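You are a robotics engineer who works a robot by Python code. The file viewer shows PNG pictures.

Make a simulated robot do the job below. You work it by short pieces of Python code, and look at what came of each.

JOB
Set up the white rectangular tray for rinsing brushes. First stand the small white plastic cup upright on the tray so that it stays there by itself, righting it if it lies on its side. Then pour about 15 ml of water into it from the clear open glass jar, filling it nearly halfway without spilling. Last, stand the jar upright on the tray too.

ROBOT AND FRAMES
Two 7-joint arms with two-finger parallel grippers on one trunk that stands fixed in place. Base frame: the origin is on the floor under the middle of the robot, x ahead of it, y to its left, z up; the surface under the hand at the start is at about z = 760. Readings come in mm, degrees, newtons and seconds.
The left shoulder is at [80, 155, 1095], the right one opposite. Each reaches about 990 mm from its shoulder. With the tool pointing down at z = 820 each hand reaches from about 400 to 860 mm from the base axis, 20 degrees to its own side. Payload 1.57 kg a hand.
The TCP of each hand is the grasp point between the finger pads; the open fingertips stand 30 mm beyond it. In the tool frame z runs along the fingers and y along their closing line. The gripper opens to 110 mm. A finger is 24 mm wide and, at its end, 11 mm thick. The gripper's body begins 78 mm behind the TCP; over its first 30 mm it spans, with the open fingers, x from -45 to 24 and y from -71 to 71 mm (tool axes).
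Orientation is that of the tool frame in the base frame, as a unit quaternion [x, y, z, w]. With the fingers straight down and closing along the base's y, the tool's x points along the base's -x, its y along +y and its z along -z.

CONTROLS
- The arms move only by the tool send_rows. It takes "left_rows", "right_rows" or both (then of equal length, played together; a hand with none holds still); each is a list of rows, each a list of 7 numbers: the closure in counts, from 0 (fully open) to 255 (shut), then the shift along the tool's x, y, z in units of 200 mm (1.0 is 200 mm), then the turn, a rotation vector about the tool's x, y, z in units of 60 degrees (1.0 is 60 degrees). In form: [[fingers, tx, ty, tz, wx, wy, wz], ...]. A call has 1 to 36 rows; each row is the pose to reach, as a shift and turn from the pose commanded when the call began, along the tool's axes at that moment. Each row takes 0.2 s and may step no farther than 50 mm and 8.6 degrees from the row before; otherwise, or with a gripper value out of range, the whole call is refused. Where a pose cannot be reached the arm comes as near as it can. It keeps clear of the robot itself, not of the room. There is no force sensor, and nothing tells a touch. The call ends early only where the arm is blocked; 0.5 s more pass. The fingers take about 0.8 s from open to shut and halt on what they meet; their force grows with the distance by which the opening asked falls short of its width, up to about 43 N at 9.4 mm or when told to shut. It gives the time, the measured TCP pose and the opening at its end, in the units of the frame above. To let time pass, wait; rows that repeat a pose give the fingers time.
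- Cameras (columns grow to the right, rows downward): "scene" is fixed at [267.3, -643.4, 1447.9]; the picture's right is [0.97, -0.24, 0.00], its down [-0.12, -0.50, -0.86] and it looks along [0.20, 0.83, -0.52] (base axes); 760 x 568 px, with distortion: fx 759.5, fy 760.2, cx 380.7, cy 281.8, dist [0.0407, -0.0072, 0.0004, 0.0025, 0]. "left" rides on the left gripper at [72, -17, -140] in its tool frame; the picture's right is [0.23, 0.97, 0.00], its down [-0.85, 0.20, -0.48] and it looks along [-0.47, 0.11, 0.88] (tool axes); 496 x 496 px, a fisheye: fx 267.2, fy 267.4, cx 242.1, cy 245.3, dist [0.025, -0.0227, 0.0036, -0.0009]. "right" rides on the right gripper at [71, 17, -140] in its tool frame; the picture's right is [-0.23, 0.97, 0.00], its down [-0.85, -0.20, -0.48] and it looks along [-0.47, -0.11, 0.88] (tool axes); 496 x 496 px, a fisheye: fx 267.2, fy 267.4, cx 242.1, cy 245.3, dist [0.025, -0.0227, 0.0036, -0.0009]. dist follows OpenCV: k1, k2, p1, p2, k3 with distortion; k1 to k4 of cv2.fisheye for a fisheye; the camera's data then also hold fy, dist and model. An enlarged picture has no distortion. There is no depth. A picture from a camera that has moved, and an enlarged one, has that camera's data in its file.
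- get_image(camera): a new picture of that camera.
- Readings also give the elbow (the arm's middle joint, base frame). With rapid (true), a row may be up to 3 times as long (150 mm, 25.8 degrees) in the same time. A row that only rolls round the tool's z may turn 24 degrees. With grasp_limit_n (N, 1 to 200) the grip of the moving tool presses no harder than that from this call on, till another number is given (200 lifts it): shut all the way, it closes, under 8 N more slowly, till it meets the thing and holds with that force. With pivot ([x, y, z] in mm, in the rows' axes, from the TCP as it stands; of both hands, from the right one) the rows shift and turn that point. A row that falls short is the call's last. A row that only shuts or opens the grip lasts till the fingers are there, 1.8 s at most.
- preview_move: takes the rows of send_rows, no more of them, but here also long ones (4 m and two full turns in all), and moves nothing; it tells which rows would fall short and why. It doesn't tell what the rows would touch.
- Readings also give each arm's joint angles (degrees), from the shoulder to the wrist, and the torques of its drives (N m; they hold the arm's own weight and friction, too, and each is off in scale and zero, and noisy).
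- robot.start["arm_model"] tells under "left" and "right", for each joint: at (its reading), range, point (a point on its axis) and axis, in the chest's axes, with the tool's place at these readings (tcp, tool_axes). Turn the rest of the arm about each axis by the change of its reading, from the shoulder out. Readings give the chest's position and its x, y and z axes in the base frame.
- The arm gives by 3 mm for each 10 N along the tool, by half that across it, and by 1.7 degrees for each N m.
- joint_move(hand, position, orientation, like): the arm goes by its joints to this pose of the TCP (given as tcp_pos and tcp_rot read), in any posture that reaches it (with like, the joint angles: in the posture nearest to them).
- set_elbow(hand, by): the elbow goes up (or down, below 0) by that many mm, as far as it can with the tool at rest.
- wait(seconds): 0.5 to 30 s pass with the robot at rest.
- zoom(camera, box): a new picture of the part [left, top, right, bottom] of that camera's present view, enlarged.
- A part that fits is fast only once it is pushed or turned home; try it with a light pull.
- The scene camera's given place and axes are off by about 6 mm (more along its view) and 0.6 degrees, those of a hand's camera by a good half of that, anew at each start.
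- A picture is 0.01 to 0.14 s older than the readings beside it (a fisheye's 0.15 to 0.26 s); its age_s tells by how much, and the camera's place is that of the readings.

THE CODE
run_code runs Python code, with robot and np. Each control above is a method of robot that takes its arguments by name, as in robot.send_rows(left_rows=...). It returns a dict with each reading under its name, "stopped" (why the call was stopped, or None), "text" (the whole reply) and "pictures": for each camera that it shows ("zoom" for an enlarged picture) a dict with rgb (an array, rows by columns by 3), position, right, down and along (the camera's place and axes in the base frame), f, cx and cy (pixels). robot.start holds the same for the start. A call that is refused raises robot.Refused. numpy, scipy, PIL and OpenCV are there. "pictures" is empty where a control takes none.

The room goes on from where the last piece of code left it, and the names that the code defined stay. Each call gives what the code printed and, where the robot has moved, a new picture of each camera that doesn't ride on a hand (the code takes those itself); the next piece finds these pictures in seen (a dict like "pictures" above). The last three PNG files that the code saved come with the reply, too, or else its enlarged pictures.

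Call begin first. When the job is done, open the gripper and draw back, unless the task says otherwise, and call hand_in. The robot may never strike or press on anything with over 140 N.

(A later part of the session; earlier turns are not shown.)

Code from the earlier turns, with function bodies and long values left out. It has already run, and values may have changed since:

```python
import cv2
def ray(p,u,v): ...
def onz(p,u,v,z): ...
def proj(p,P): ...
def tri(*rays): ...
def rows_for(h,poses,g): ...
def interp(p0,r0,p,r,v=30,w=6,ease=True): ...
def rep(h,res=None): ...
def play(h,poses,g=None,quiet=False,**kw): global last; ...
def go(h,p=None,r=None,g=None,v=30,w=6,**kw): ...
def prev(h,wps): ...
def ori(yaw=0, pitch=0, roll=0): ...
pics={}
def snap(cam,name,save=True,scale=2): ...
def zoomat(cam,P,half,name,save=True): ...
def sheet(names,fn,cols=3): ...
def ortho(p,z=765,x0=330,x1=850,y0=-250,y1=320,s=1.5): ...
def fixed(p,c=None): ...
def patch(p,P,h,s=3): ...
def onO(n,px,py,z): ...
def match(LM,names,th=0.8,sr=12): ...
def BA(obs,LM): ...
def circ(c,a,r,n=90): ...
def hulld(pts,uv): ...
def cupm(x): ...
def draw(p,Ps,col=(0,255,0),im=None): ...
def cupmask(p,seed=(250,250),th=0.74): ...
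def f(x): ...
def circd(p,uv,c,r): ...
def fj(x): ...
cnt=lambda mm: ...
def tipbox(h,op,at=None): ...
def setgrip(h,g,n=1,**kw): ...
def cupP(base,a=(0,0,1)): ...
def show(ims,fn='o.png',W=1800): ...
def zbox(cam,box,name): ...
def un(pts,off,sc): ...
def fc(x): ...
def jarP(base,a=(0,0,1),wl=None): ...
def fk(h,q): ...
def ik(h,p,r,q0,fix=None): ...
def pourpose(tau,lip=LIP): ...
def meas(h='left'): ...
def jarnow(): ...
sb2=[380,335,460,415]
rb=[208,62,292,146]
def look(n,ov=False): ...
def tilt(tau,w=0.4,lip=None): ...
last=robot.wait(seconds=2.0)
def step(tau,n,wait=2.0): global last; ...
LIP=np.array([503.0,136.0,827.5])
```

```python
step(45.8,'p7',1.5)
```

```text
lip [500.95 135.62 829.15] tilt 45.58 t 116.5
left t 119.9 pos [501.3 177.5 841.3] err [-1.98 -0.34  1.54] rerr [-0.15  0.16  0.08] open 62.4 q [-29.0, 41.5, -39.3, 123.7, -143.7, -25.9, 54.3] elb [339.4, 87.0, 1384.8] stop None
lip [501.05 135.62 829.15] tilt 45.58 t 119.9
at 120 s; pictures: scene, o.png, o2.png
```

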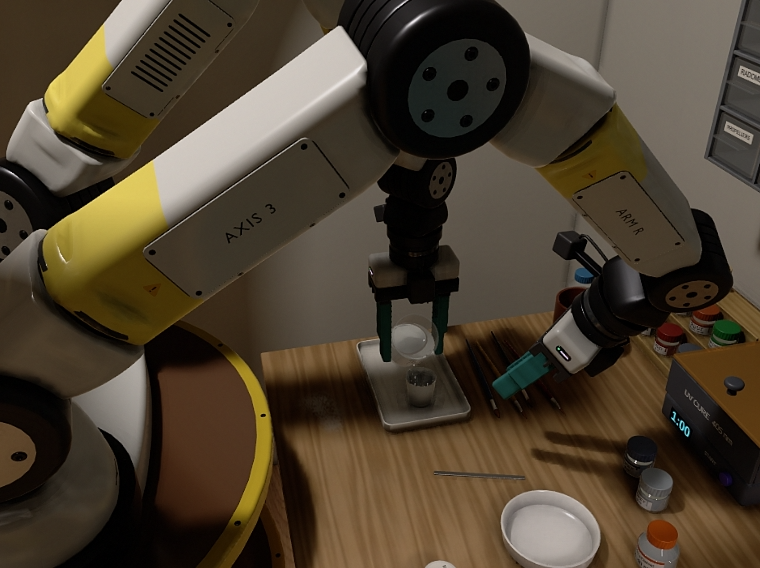

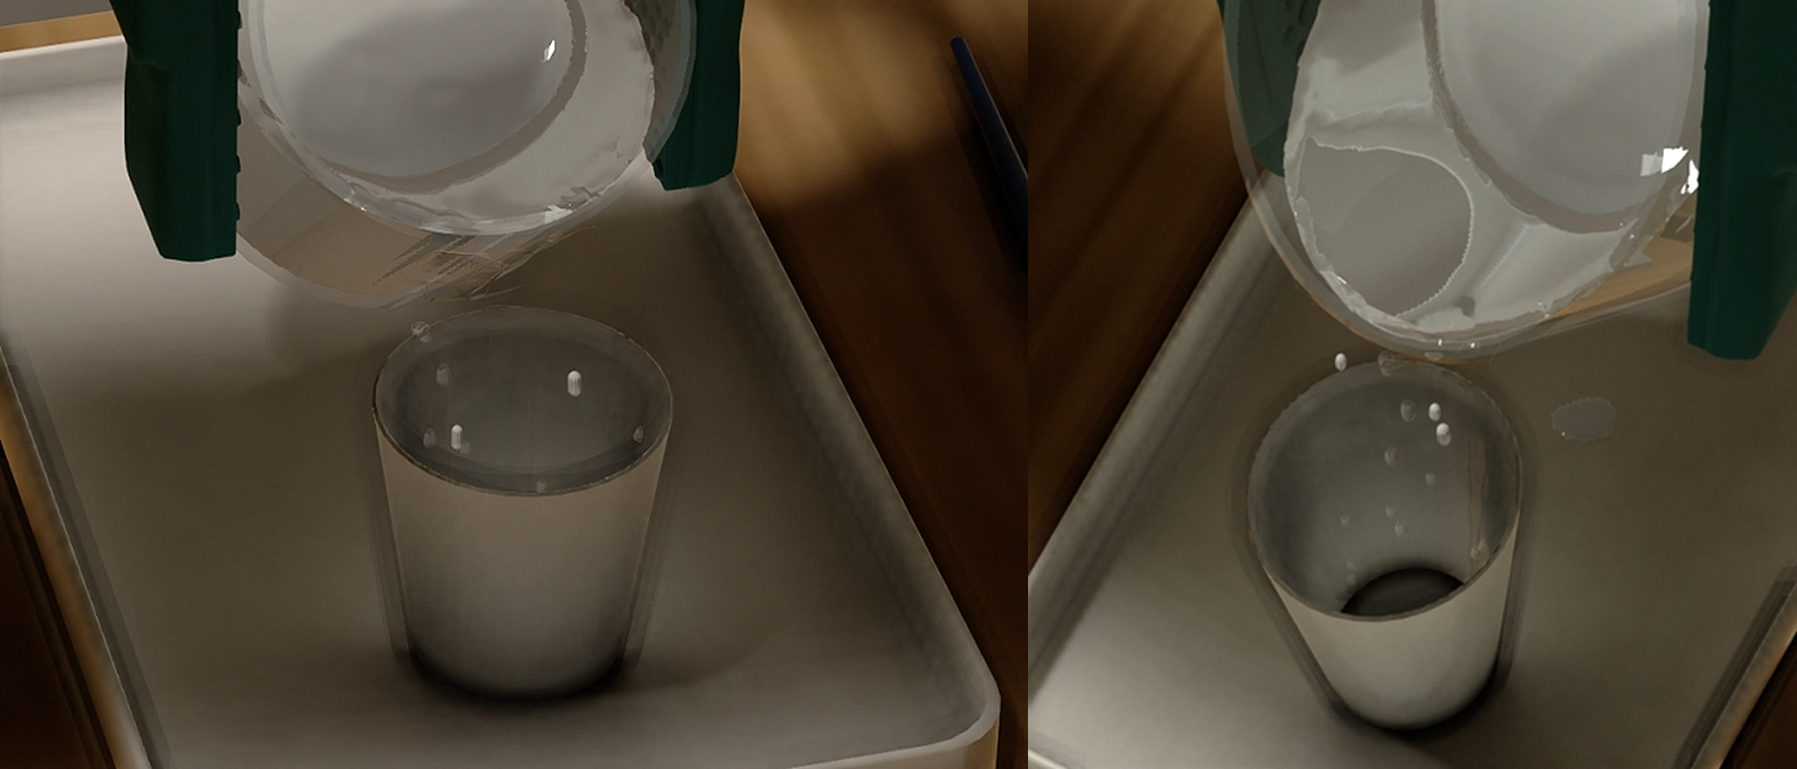

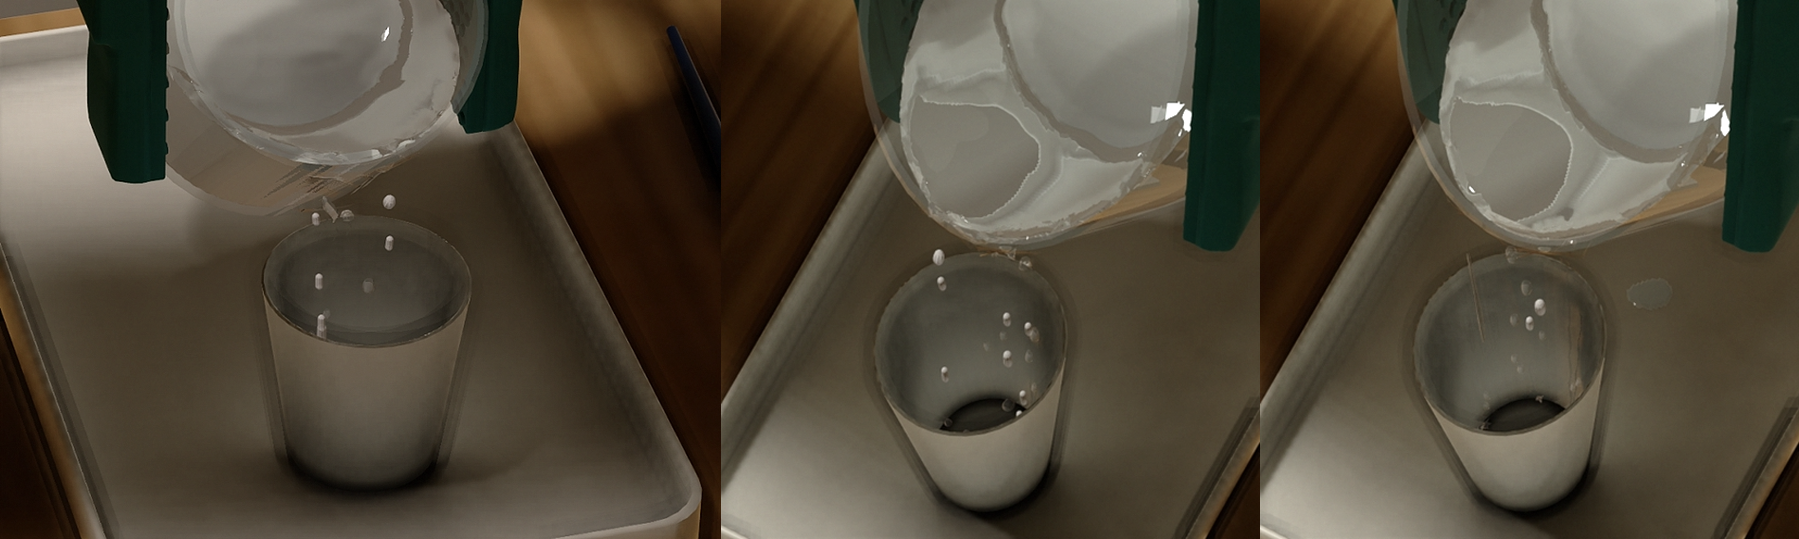

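```python
LIP=np.array([504.0,125.0,835.0])
go('left',*pourpose(45.6,LIP),v=1.5,w=0.4,quiet=True)
look('p8a')
last=robot.wait(seconds=0.5);zbox('right',rb,'p8mr');rep('left');look('p8b')
show([np.clip(pics[k]['rgb']*1.5,0,255).astype(np.uint8) for k in('p8as','p8ar','p8mr')],'o2.png')
print(onz(fixed(pics['p7br']),358,270,764.3))
```

```text
lip [502.15 124.51 836.51] tilt 45.50 t 125.8
left t 127.0 pos [502.3 166.3 848.5] err [-1.98 -0.59  1.38] rerr [0.13 0.08 0.16] open 62.4 q [-31.5, 41.2, -40.5, 123.6, -144.0, -27.1, 56.1] elb [331.5, 73.9, 1385.7] stop None
lip [502.13 124.44 836.29] tilt 45.66 t 127.0
[508.66 177.36 764.3 ]
at 127 s; pictures: scene, o.png, o2.png
```

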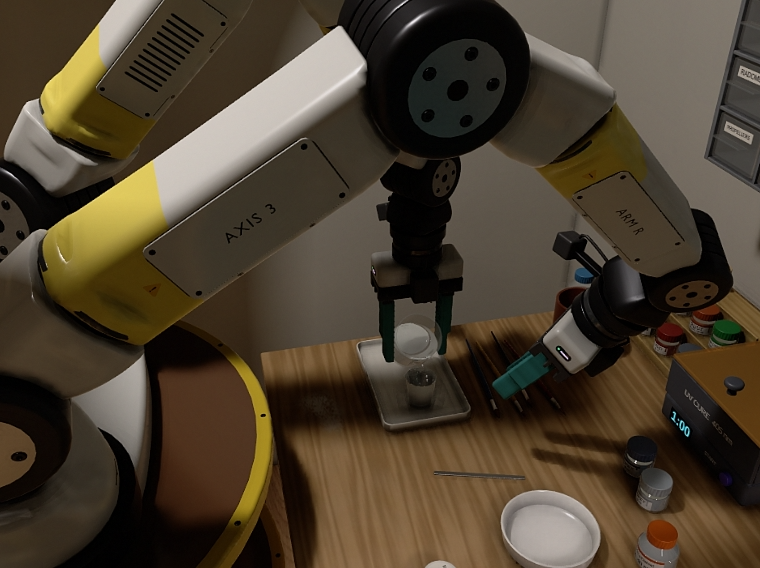

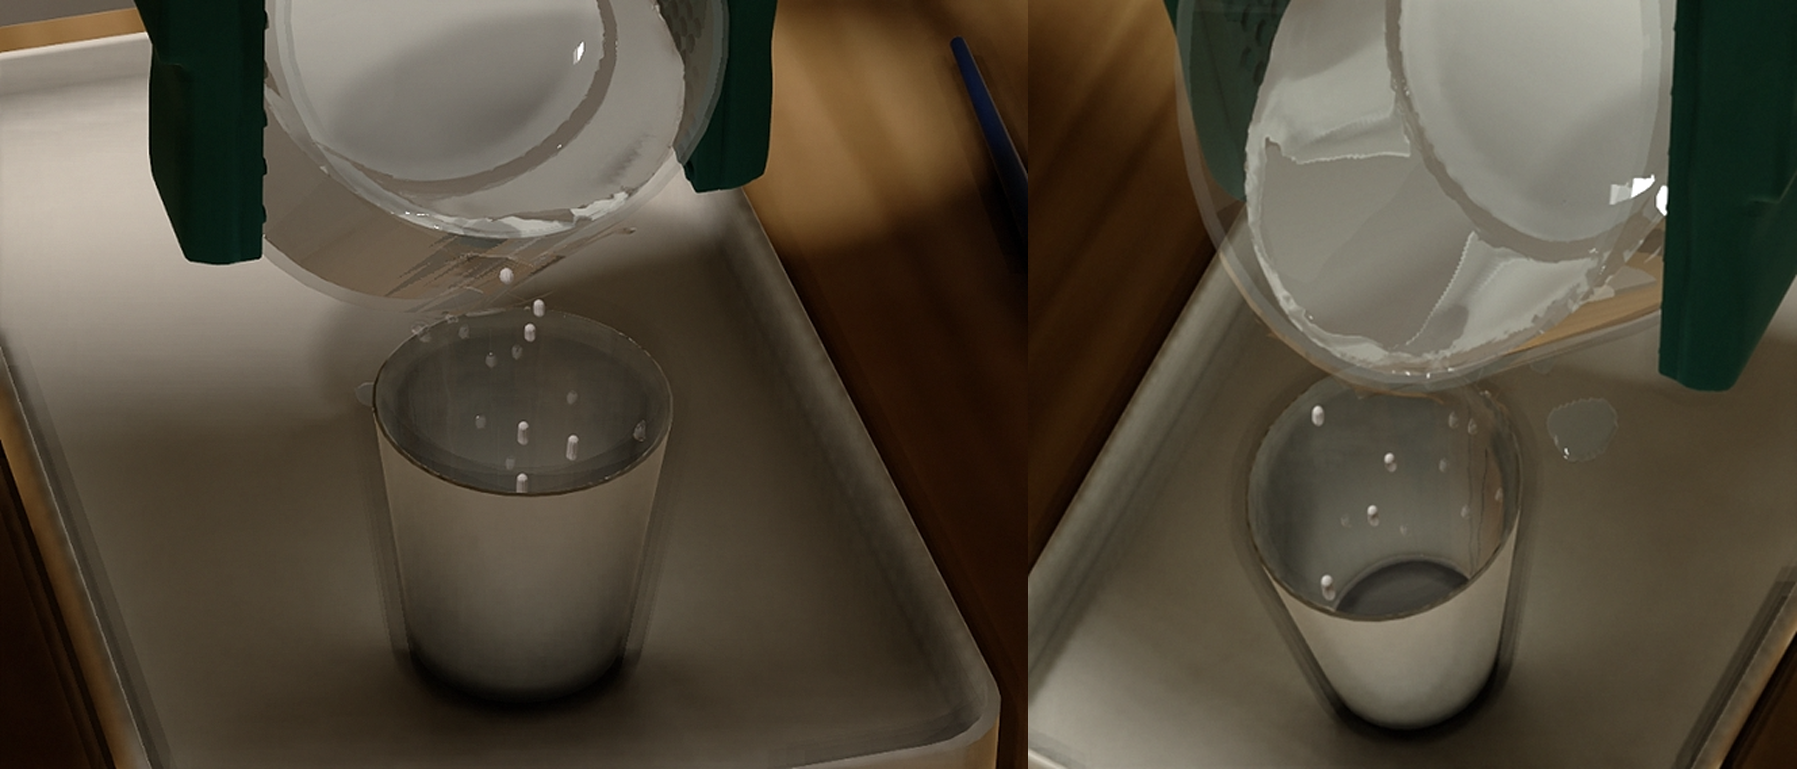

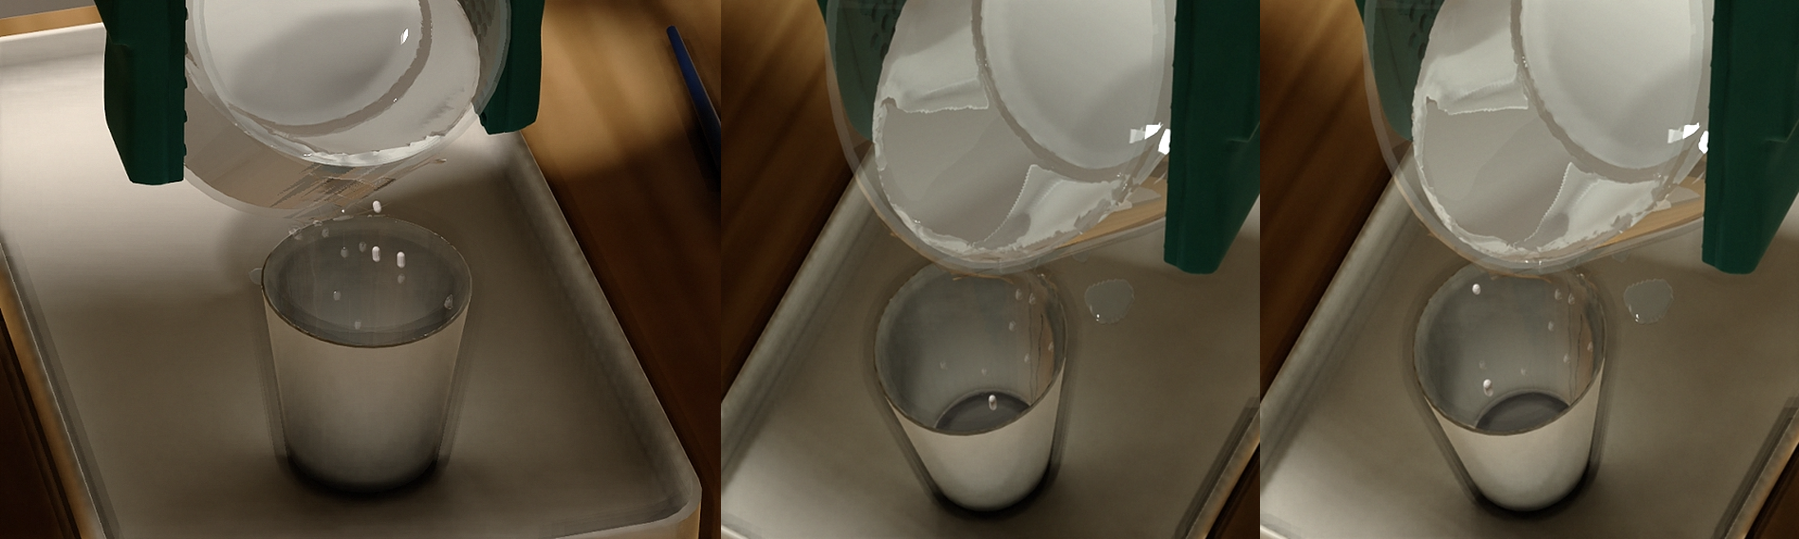

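```python
def crop(q,P,half,out=880,lo=None,hi=None):
    u,v=proj(fixed(q),P)[0];x0,y0=int(u-half),int(v-half)
    M=np.array([[out/(2*half),0,-x0*out/(2*half)],[0,out/(2*half),-y0*out/(2*half)]])
    im=cv2.warpAffine(q['rgb'],M,(out,out),flags=cv2.INTER_CUBIC).astype(float)
    lo=np.percentile(im,1) if lo is None else lo;hi=np.percentile(im,99) if hi is None else hi
    im=np.clip((im-lo)/(hi-lo)*255,0,255).astype(np.uint8)
    return im,M
def cupvol(h): r0=13.6;r=r0+(19.85-r0)*h/41.3;return np.pi*h/3*(r0*r0+r0*r+r*r)/1000
print([(h,round(cupvol(h),1)) for h in(3,5,10,15,18,19,20,21,22,25,41.3)])
CRc={'scene':np.array([502.2,128.3,806.3]),'right':np.array([502.4,127.5,806.5])}
def cupview(q,marks=(5,10,15,20,25)):
    c=CRc[q['cam']]
    im,M=crop(q,c-[0,0,8],150 if q['cam']=='scene' else 125)
    dirn=c-fixed(q)['position'];az=np.arctan2(dirn[1],dirn[0])
    for h in marks:
        r=13.6+6.25*h/41.3
        for da in(-0.7,0,0.7):
            u,v=M@np.append(proj(fixed(q),c+[r*np.cos(az+da),r*np.sin(az+da),h-41.3])[0],1)
            cv2.circle(im,(int(u),int(v)),2,(0,255,0),-1)
            if da==0:cv2.putText(im,str(h),(int(u)+5,int(v)+4),0,0.45,(0,255,0),1)
    for Pq in circ(c,(0,0,1),20.6,24):
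        u,v=M@np.append(proj(fixed(q),Pq)[0],1);cv2.circle(im,(int(u),int(v)),2,(255,0,0),-1)
    return im
def level(n):
    zbox('scene',sb2,n+'s');zbox('right',rb,n+'r')
    show([cupview(pics[n+'s']),cupview(pics[n+'r'])],'o3.png')
look('p9');level('p9')
```

```text
[(3, 1.8), (5, 3.1), (10, 6.5), (15, 10.3), (18, 12.7), (19, 13.5), (20, 14.4), (21, 15.3), (22, 16.2), (25, 18.9), (41.3, 36.7)]
lip [502.13 124.44 836.29] tilt 45.66 t 127.0
at 128 s; pictures: o.png, o3.png
```

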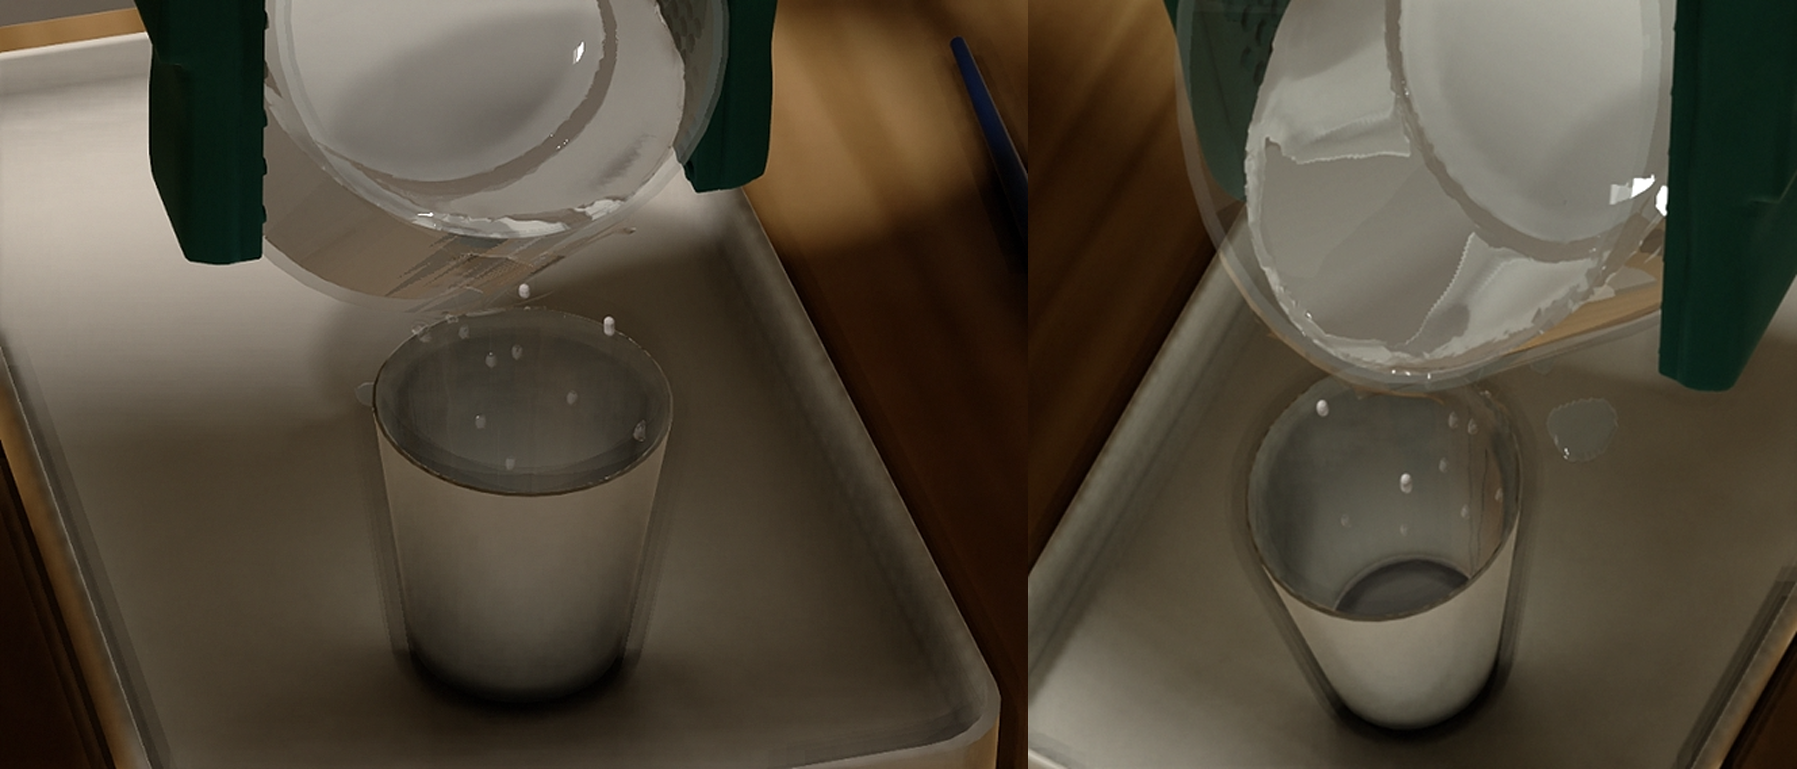

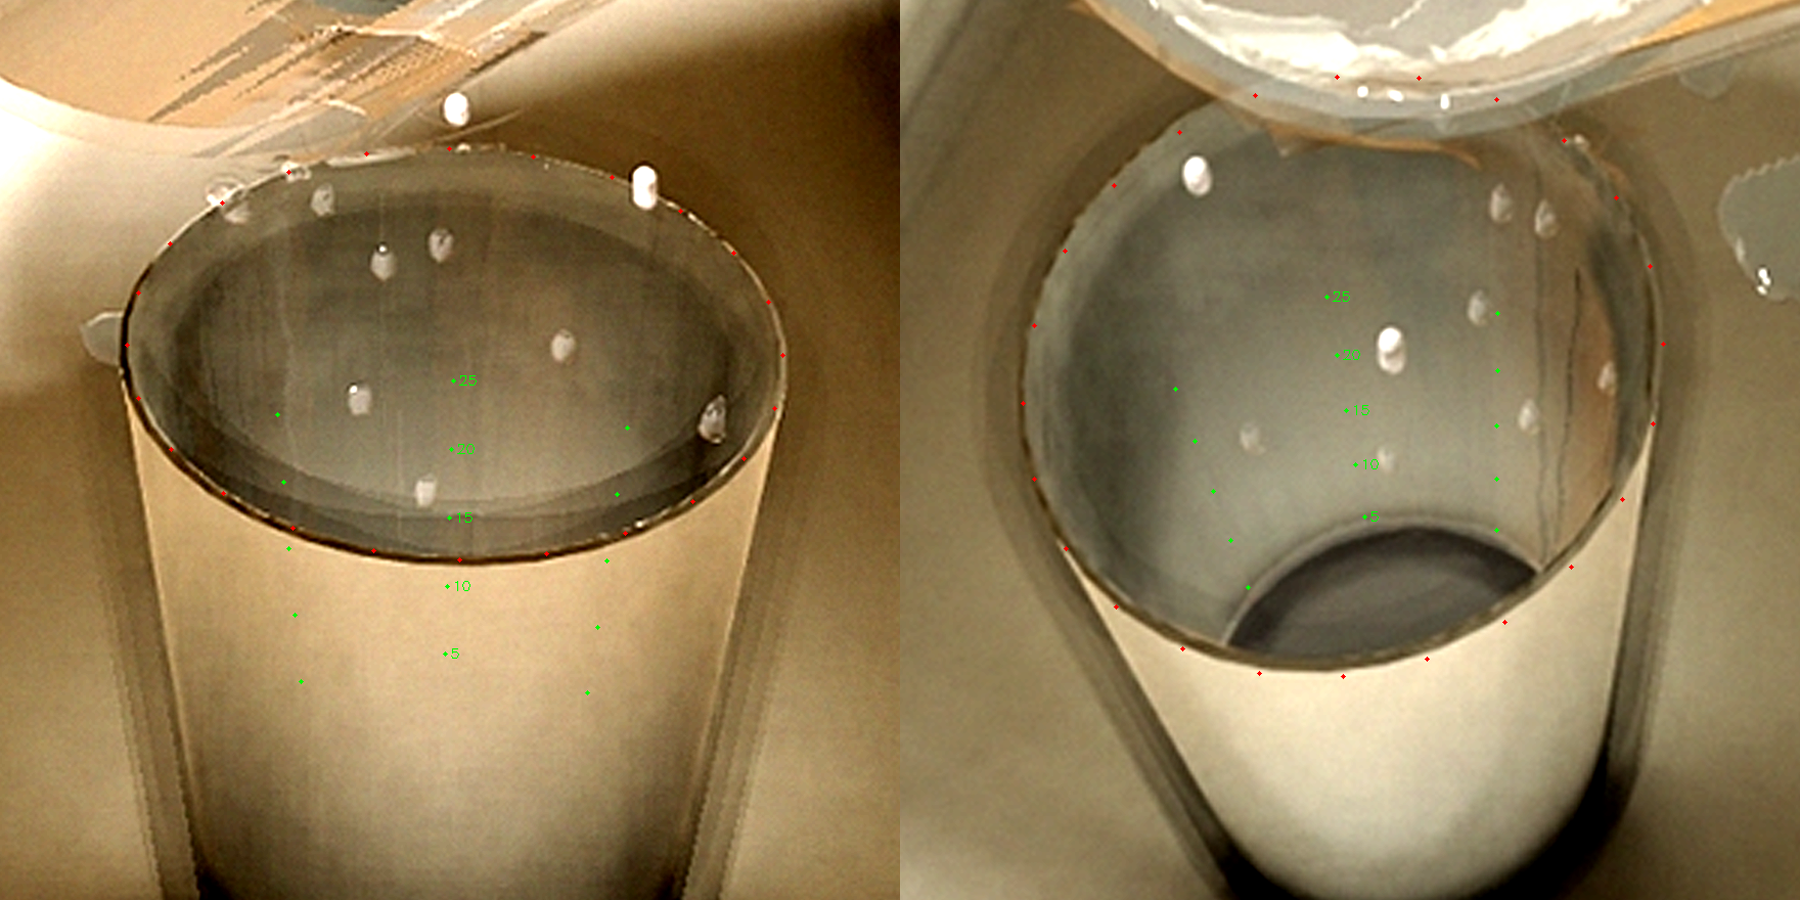

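```python
CRc['right']=np.array([502.0,128.0,806.7])
def lipfor(tau,gap=3.0):
    t=np.radians(tau);return np.array([503.8,125.2,806.5+(gap+24.6*np.cos(t))/np.sin(t)-1.2])
def pstep(tau,n,wait=3.0,gap=3.2):
    global last
    go('left',*pourpose(tau,lipfor(tau,gap)),v=0.8,w=0.25,quiet=True)
    last=robot.wait(seconds=0.5);look(n+'a')
    last=robot.wait(seconds=wait);rep('left');level(n+'b')
    b,a,l,t=jarnow();tt=np.radians(t);print('gap',(l[2]-806.5)*np.sin(tt)-(149.2-l[1])*np.cos(tt))
pstep(46.7,'q1')
```

```text
lip [502.84 125.53 833.84] tilt 46.55 t 129.5
left t 132.6 pos [503.  167.1 846.7] err [-1.08  0.25  0.9 ] rerr [-0.08 -0.    0.16] open 62.4 q [-32.4, 41.7, -41.0, 123.7, -144.1, -26.5, 56.7] elb [332.2, 66.3, 1384.3] stop None
gap 3.5025559579017376
at 133 s; pictures: scene, o.png, o3.png
```

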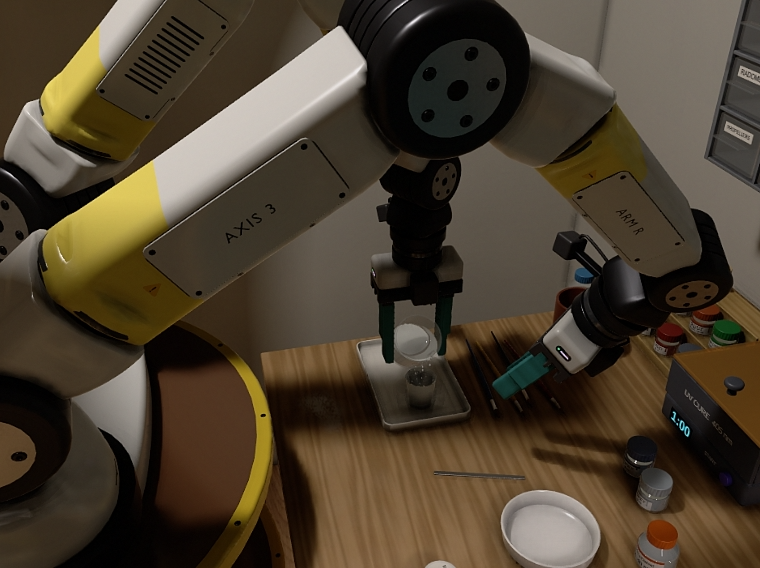

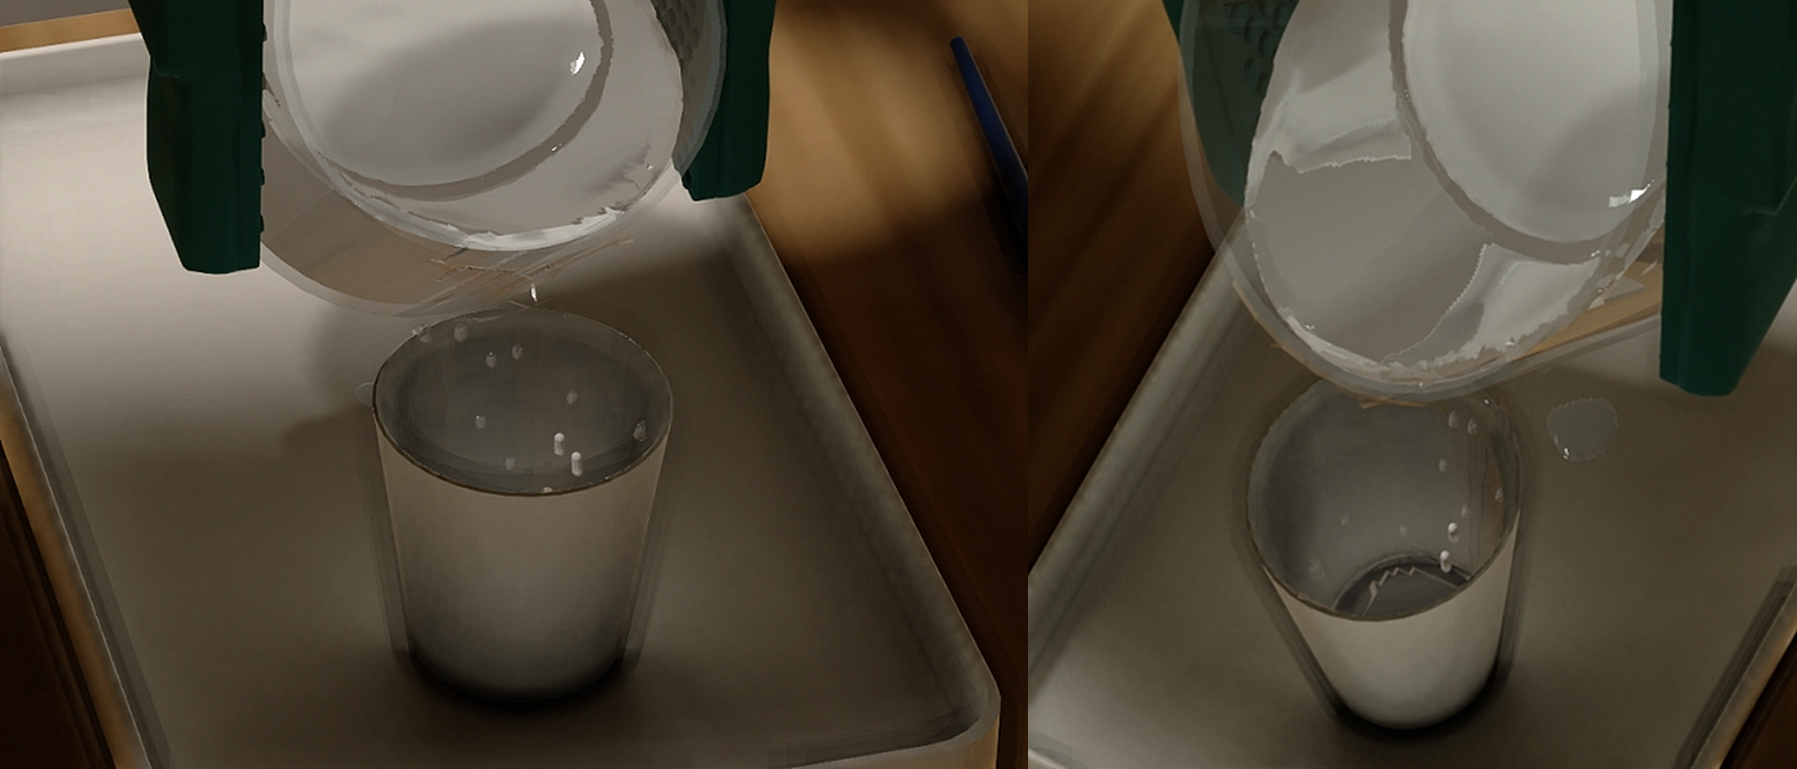

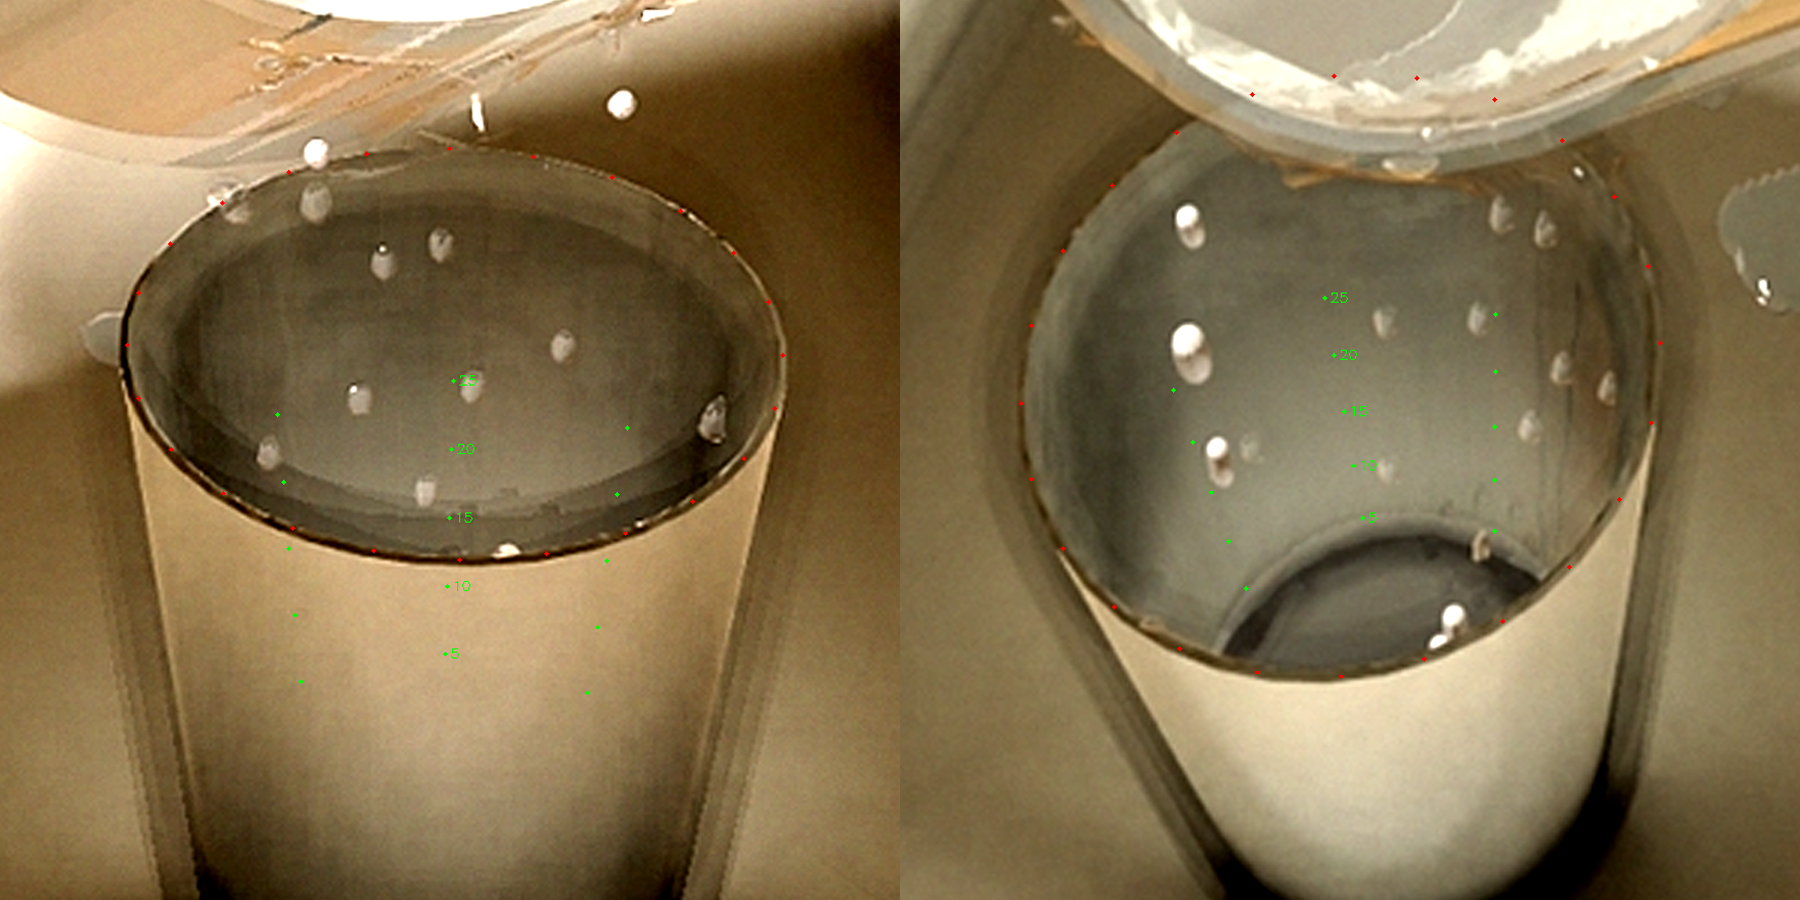

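```python
CRc['right']=np.array([502.2,127.75,806.6])
pstep(48.0,'q2',4.0)
```

```text
lip [502.94 125.24 832.9 ] tilt 47.85 t 135.8
left t 141.2 pos [503.1 166.6 846.7] err [-0.98  0.06  1.08] rerr [-0.08 -0.    0.16] open 62.4 q [-36.0, 43.7, -44.8, 123.8, -140.4, -27.5, 54.2] elb [332.8, 50.5, 1379.9] stop None
gap 3.4877830617470416
at 141 s; pictures: scene, o.png, o3.png
```

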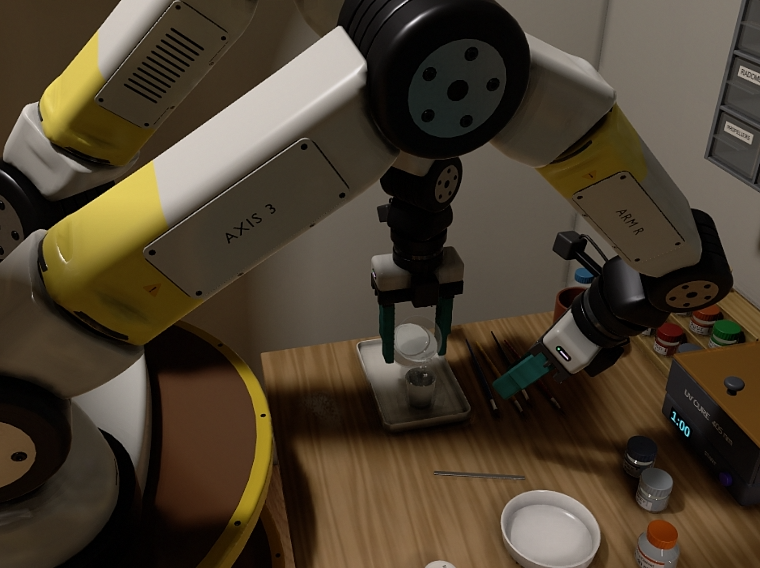

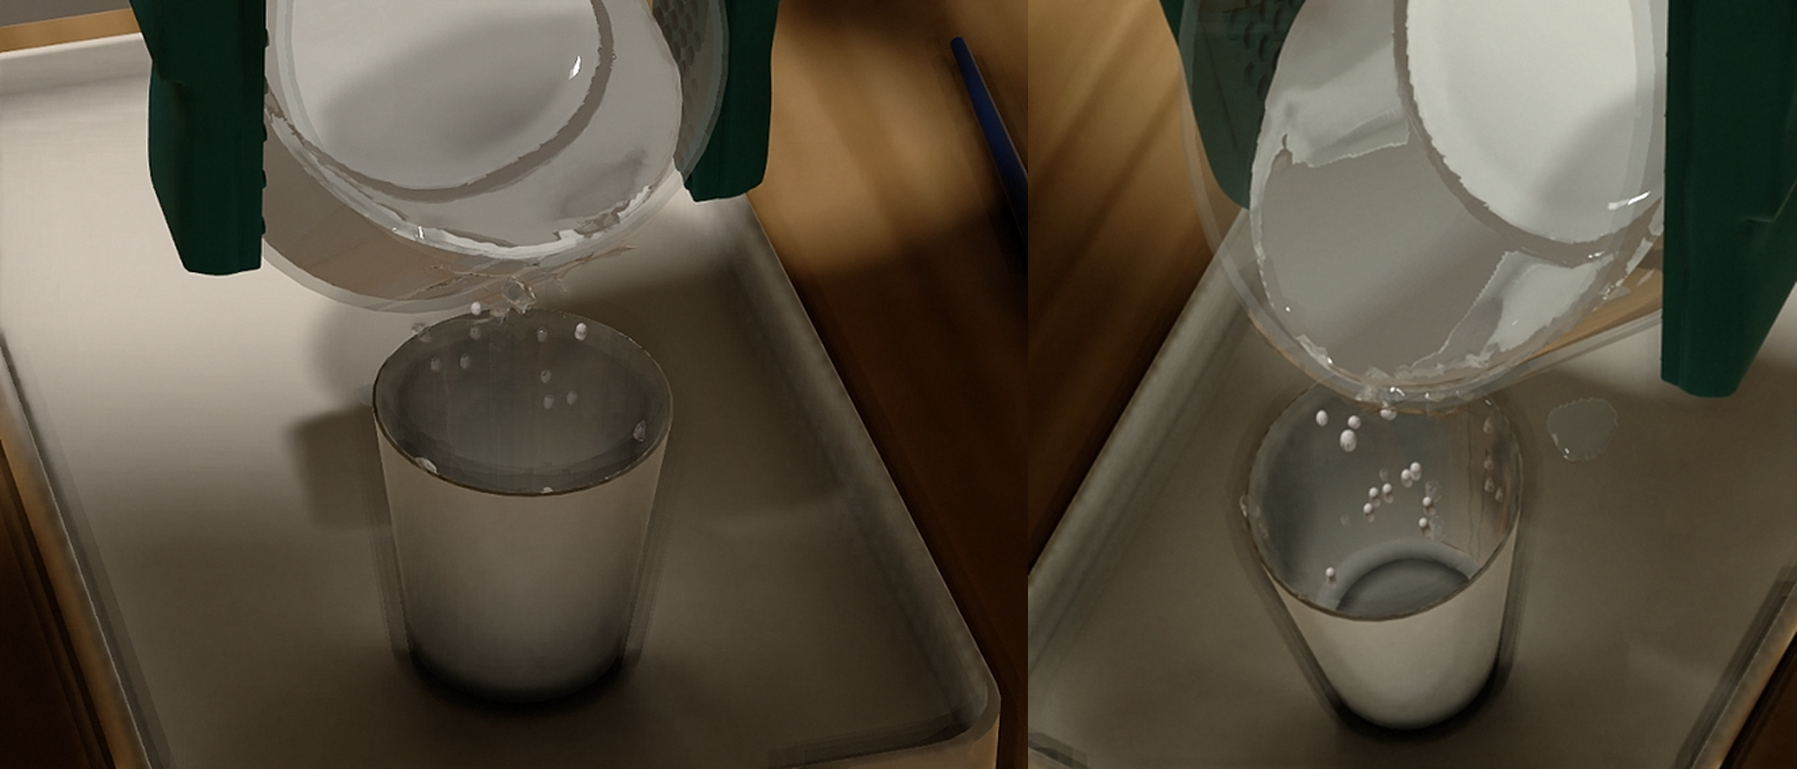

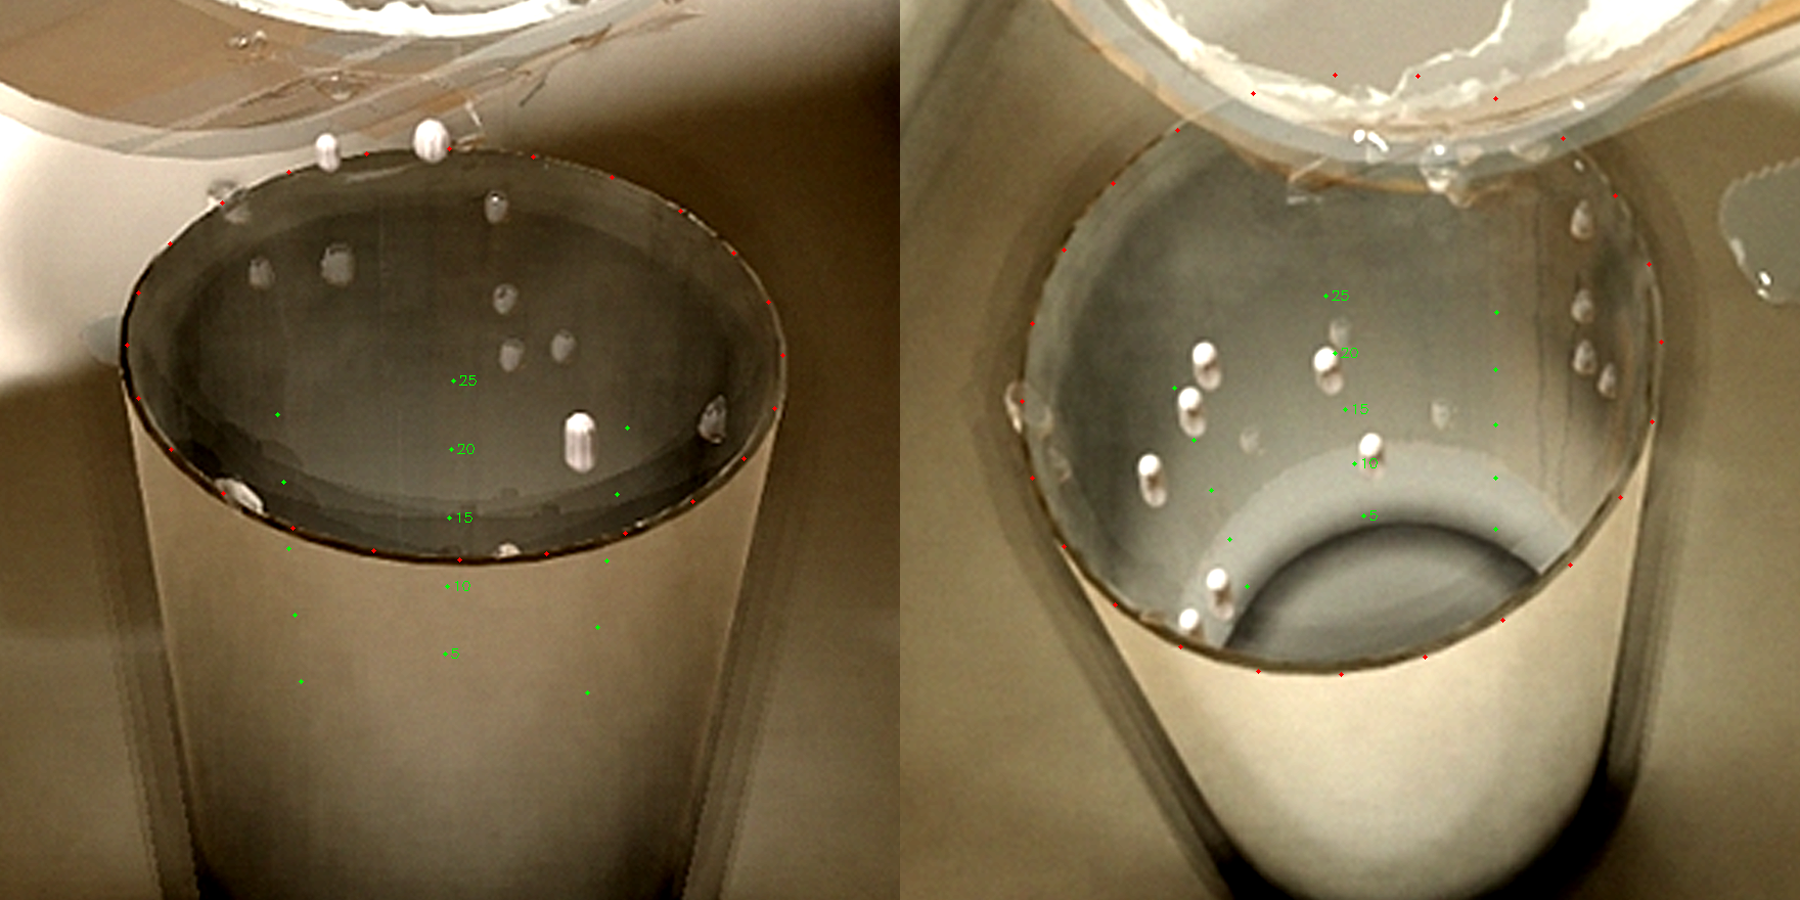

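```python
def lipfor(tau,gap=3.0):
    t=np.radians(tau);return np.array([504.6,127.2,806.5+(gap+22.3*np.cos(t))/np.sin(t)-1.2])
pstep(49.0,'q3',3.0)
```

```text
lip [503.12 126.64 830.01] tilt 48.66 t 146.1
left t 150.6 pos [503.3 167.8 844.4] err [-1.58 -0.49  0.89] rerr [-0.27 -0.16  0.08] open 62.4 q [-36.5, 44.3, -45.1, 123.8, -140.4, -26.9, 54.6] elb [332.4, 48.0, 1376.7] stop None
gap 2.748439788352785
at 151 s; pictures: scene, o.png, o3.png
```

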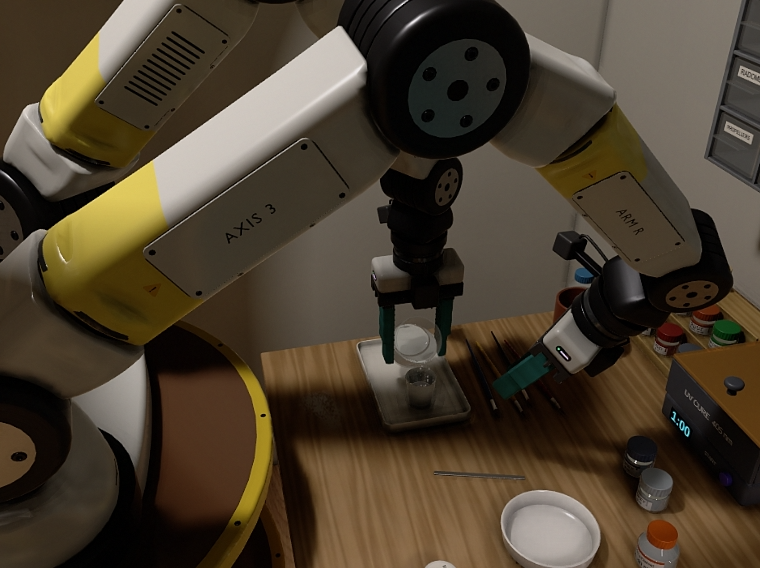

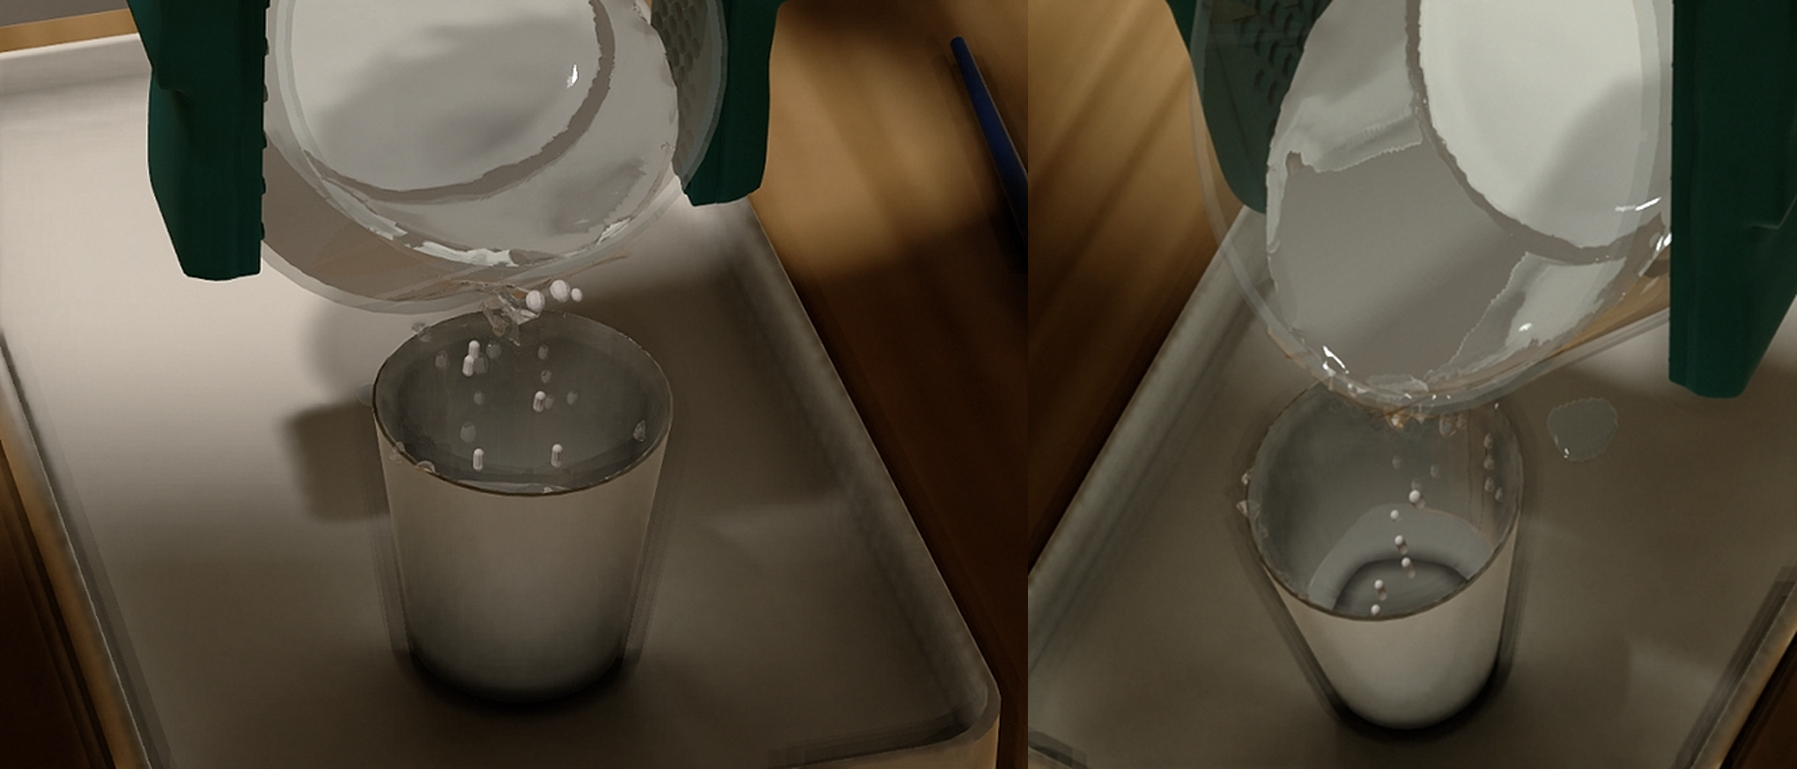

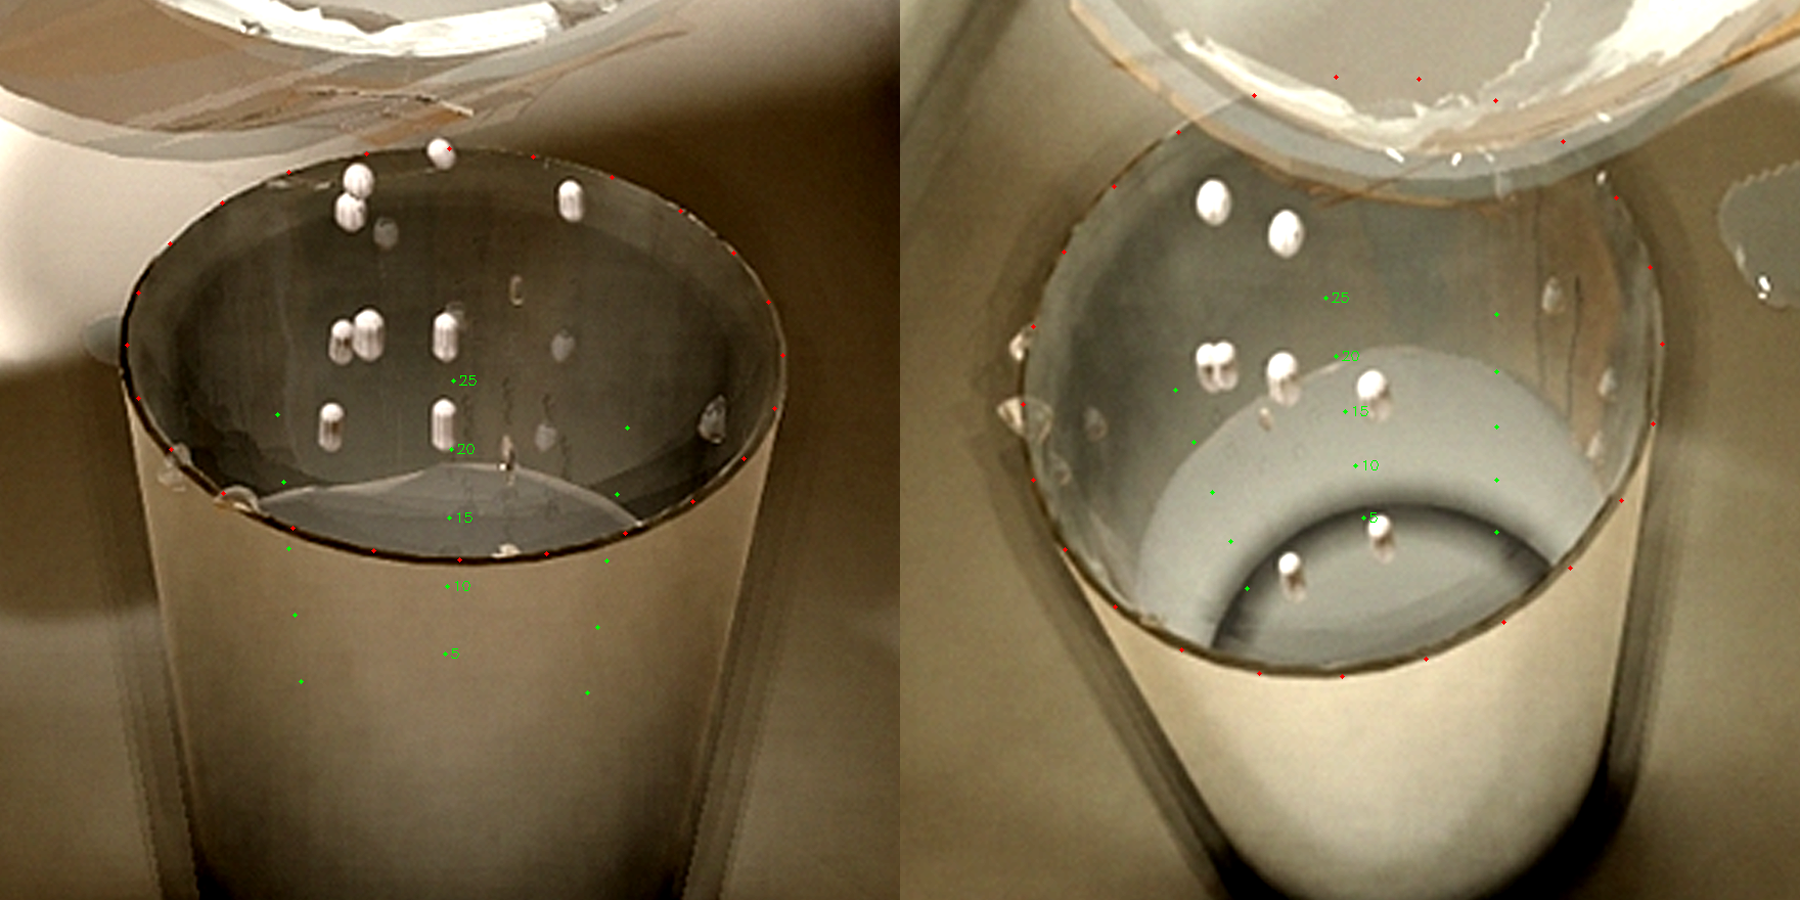

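```python
go('left',*pourpose(43.0,lipfor(43.0,3.4)),v=3,w=1.6,quiet=True)
print(last['t'])
last=robot.wait(seconds=0.5);look('q4a')
last=robot.wait(seconds=4);rep('left');level('q4b')
```

```text
155.0
lip [503.96 127.95 835.13] tilt 43.15 t 155.6
left t 159.7 pos [504.3 170.3 845.5] err [-0.58  0.71  1.1 ] rerr [ 0.22 -0.16  0.  ] open 62.4 q [-30.1, 41.6, -41.0, 123.6, -138.1, -28.3, 49.1] elb [338.1, 81.7, 1385.2] stop None
at 160 s; pictures: scene, o.png, o3.png
```

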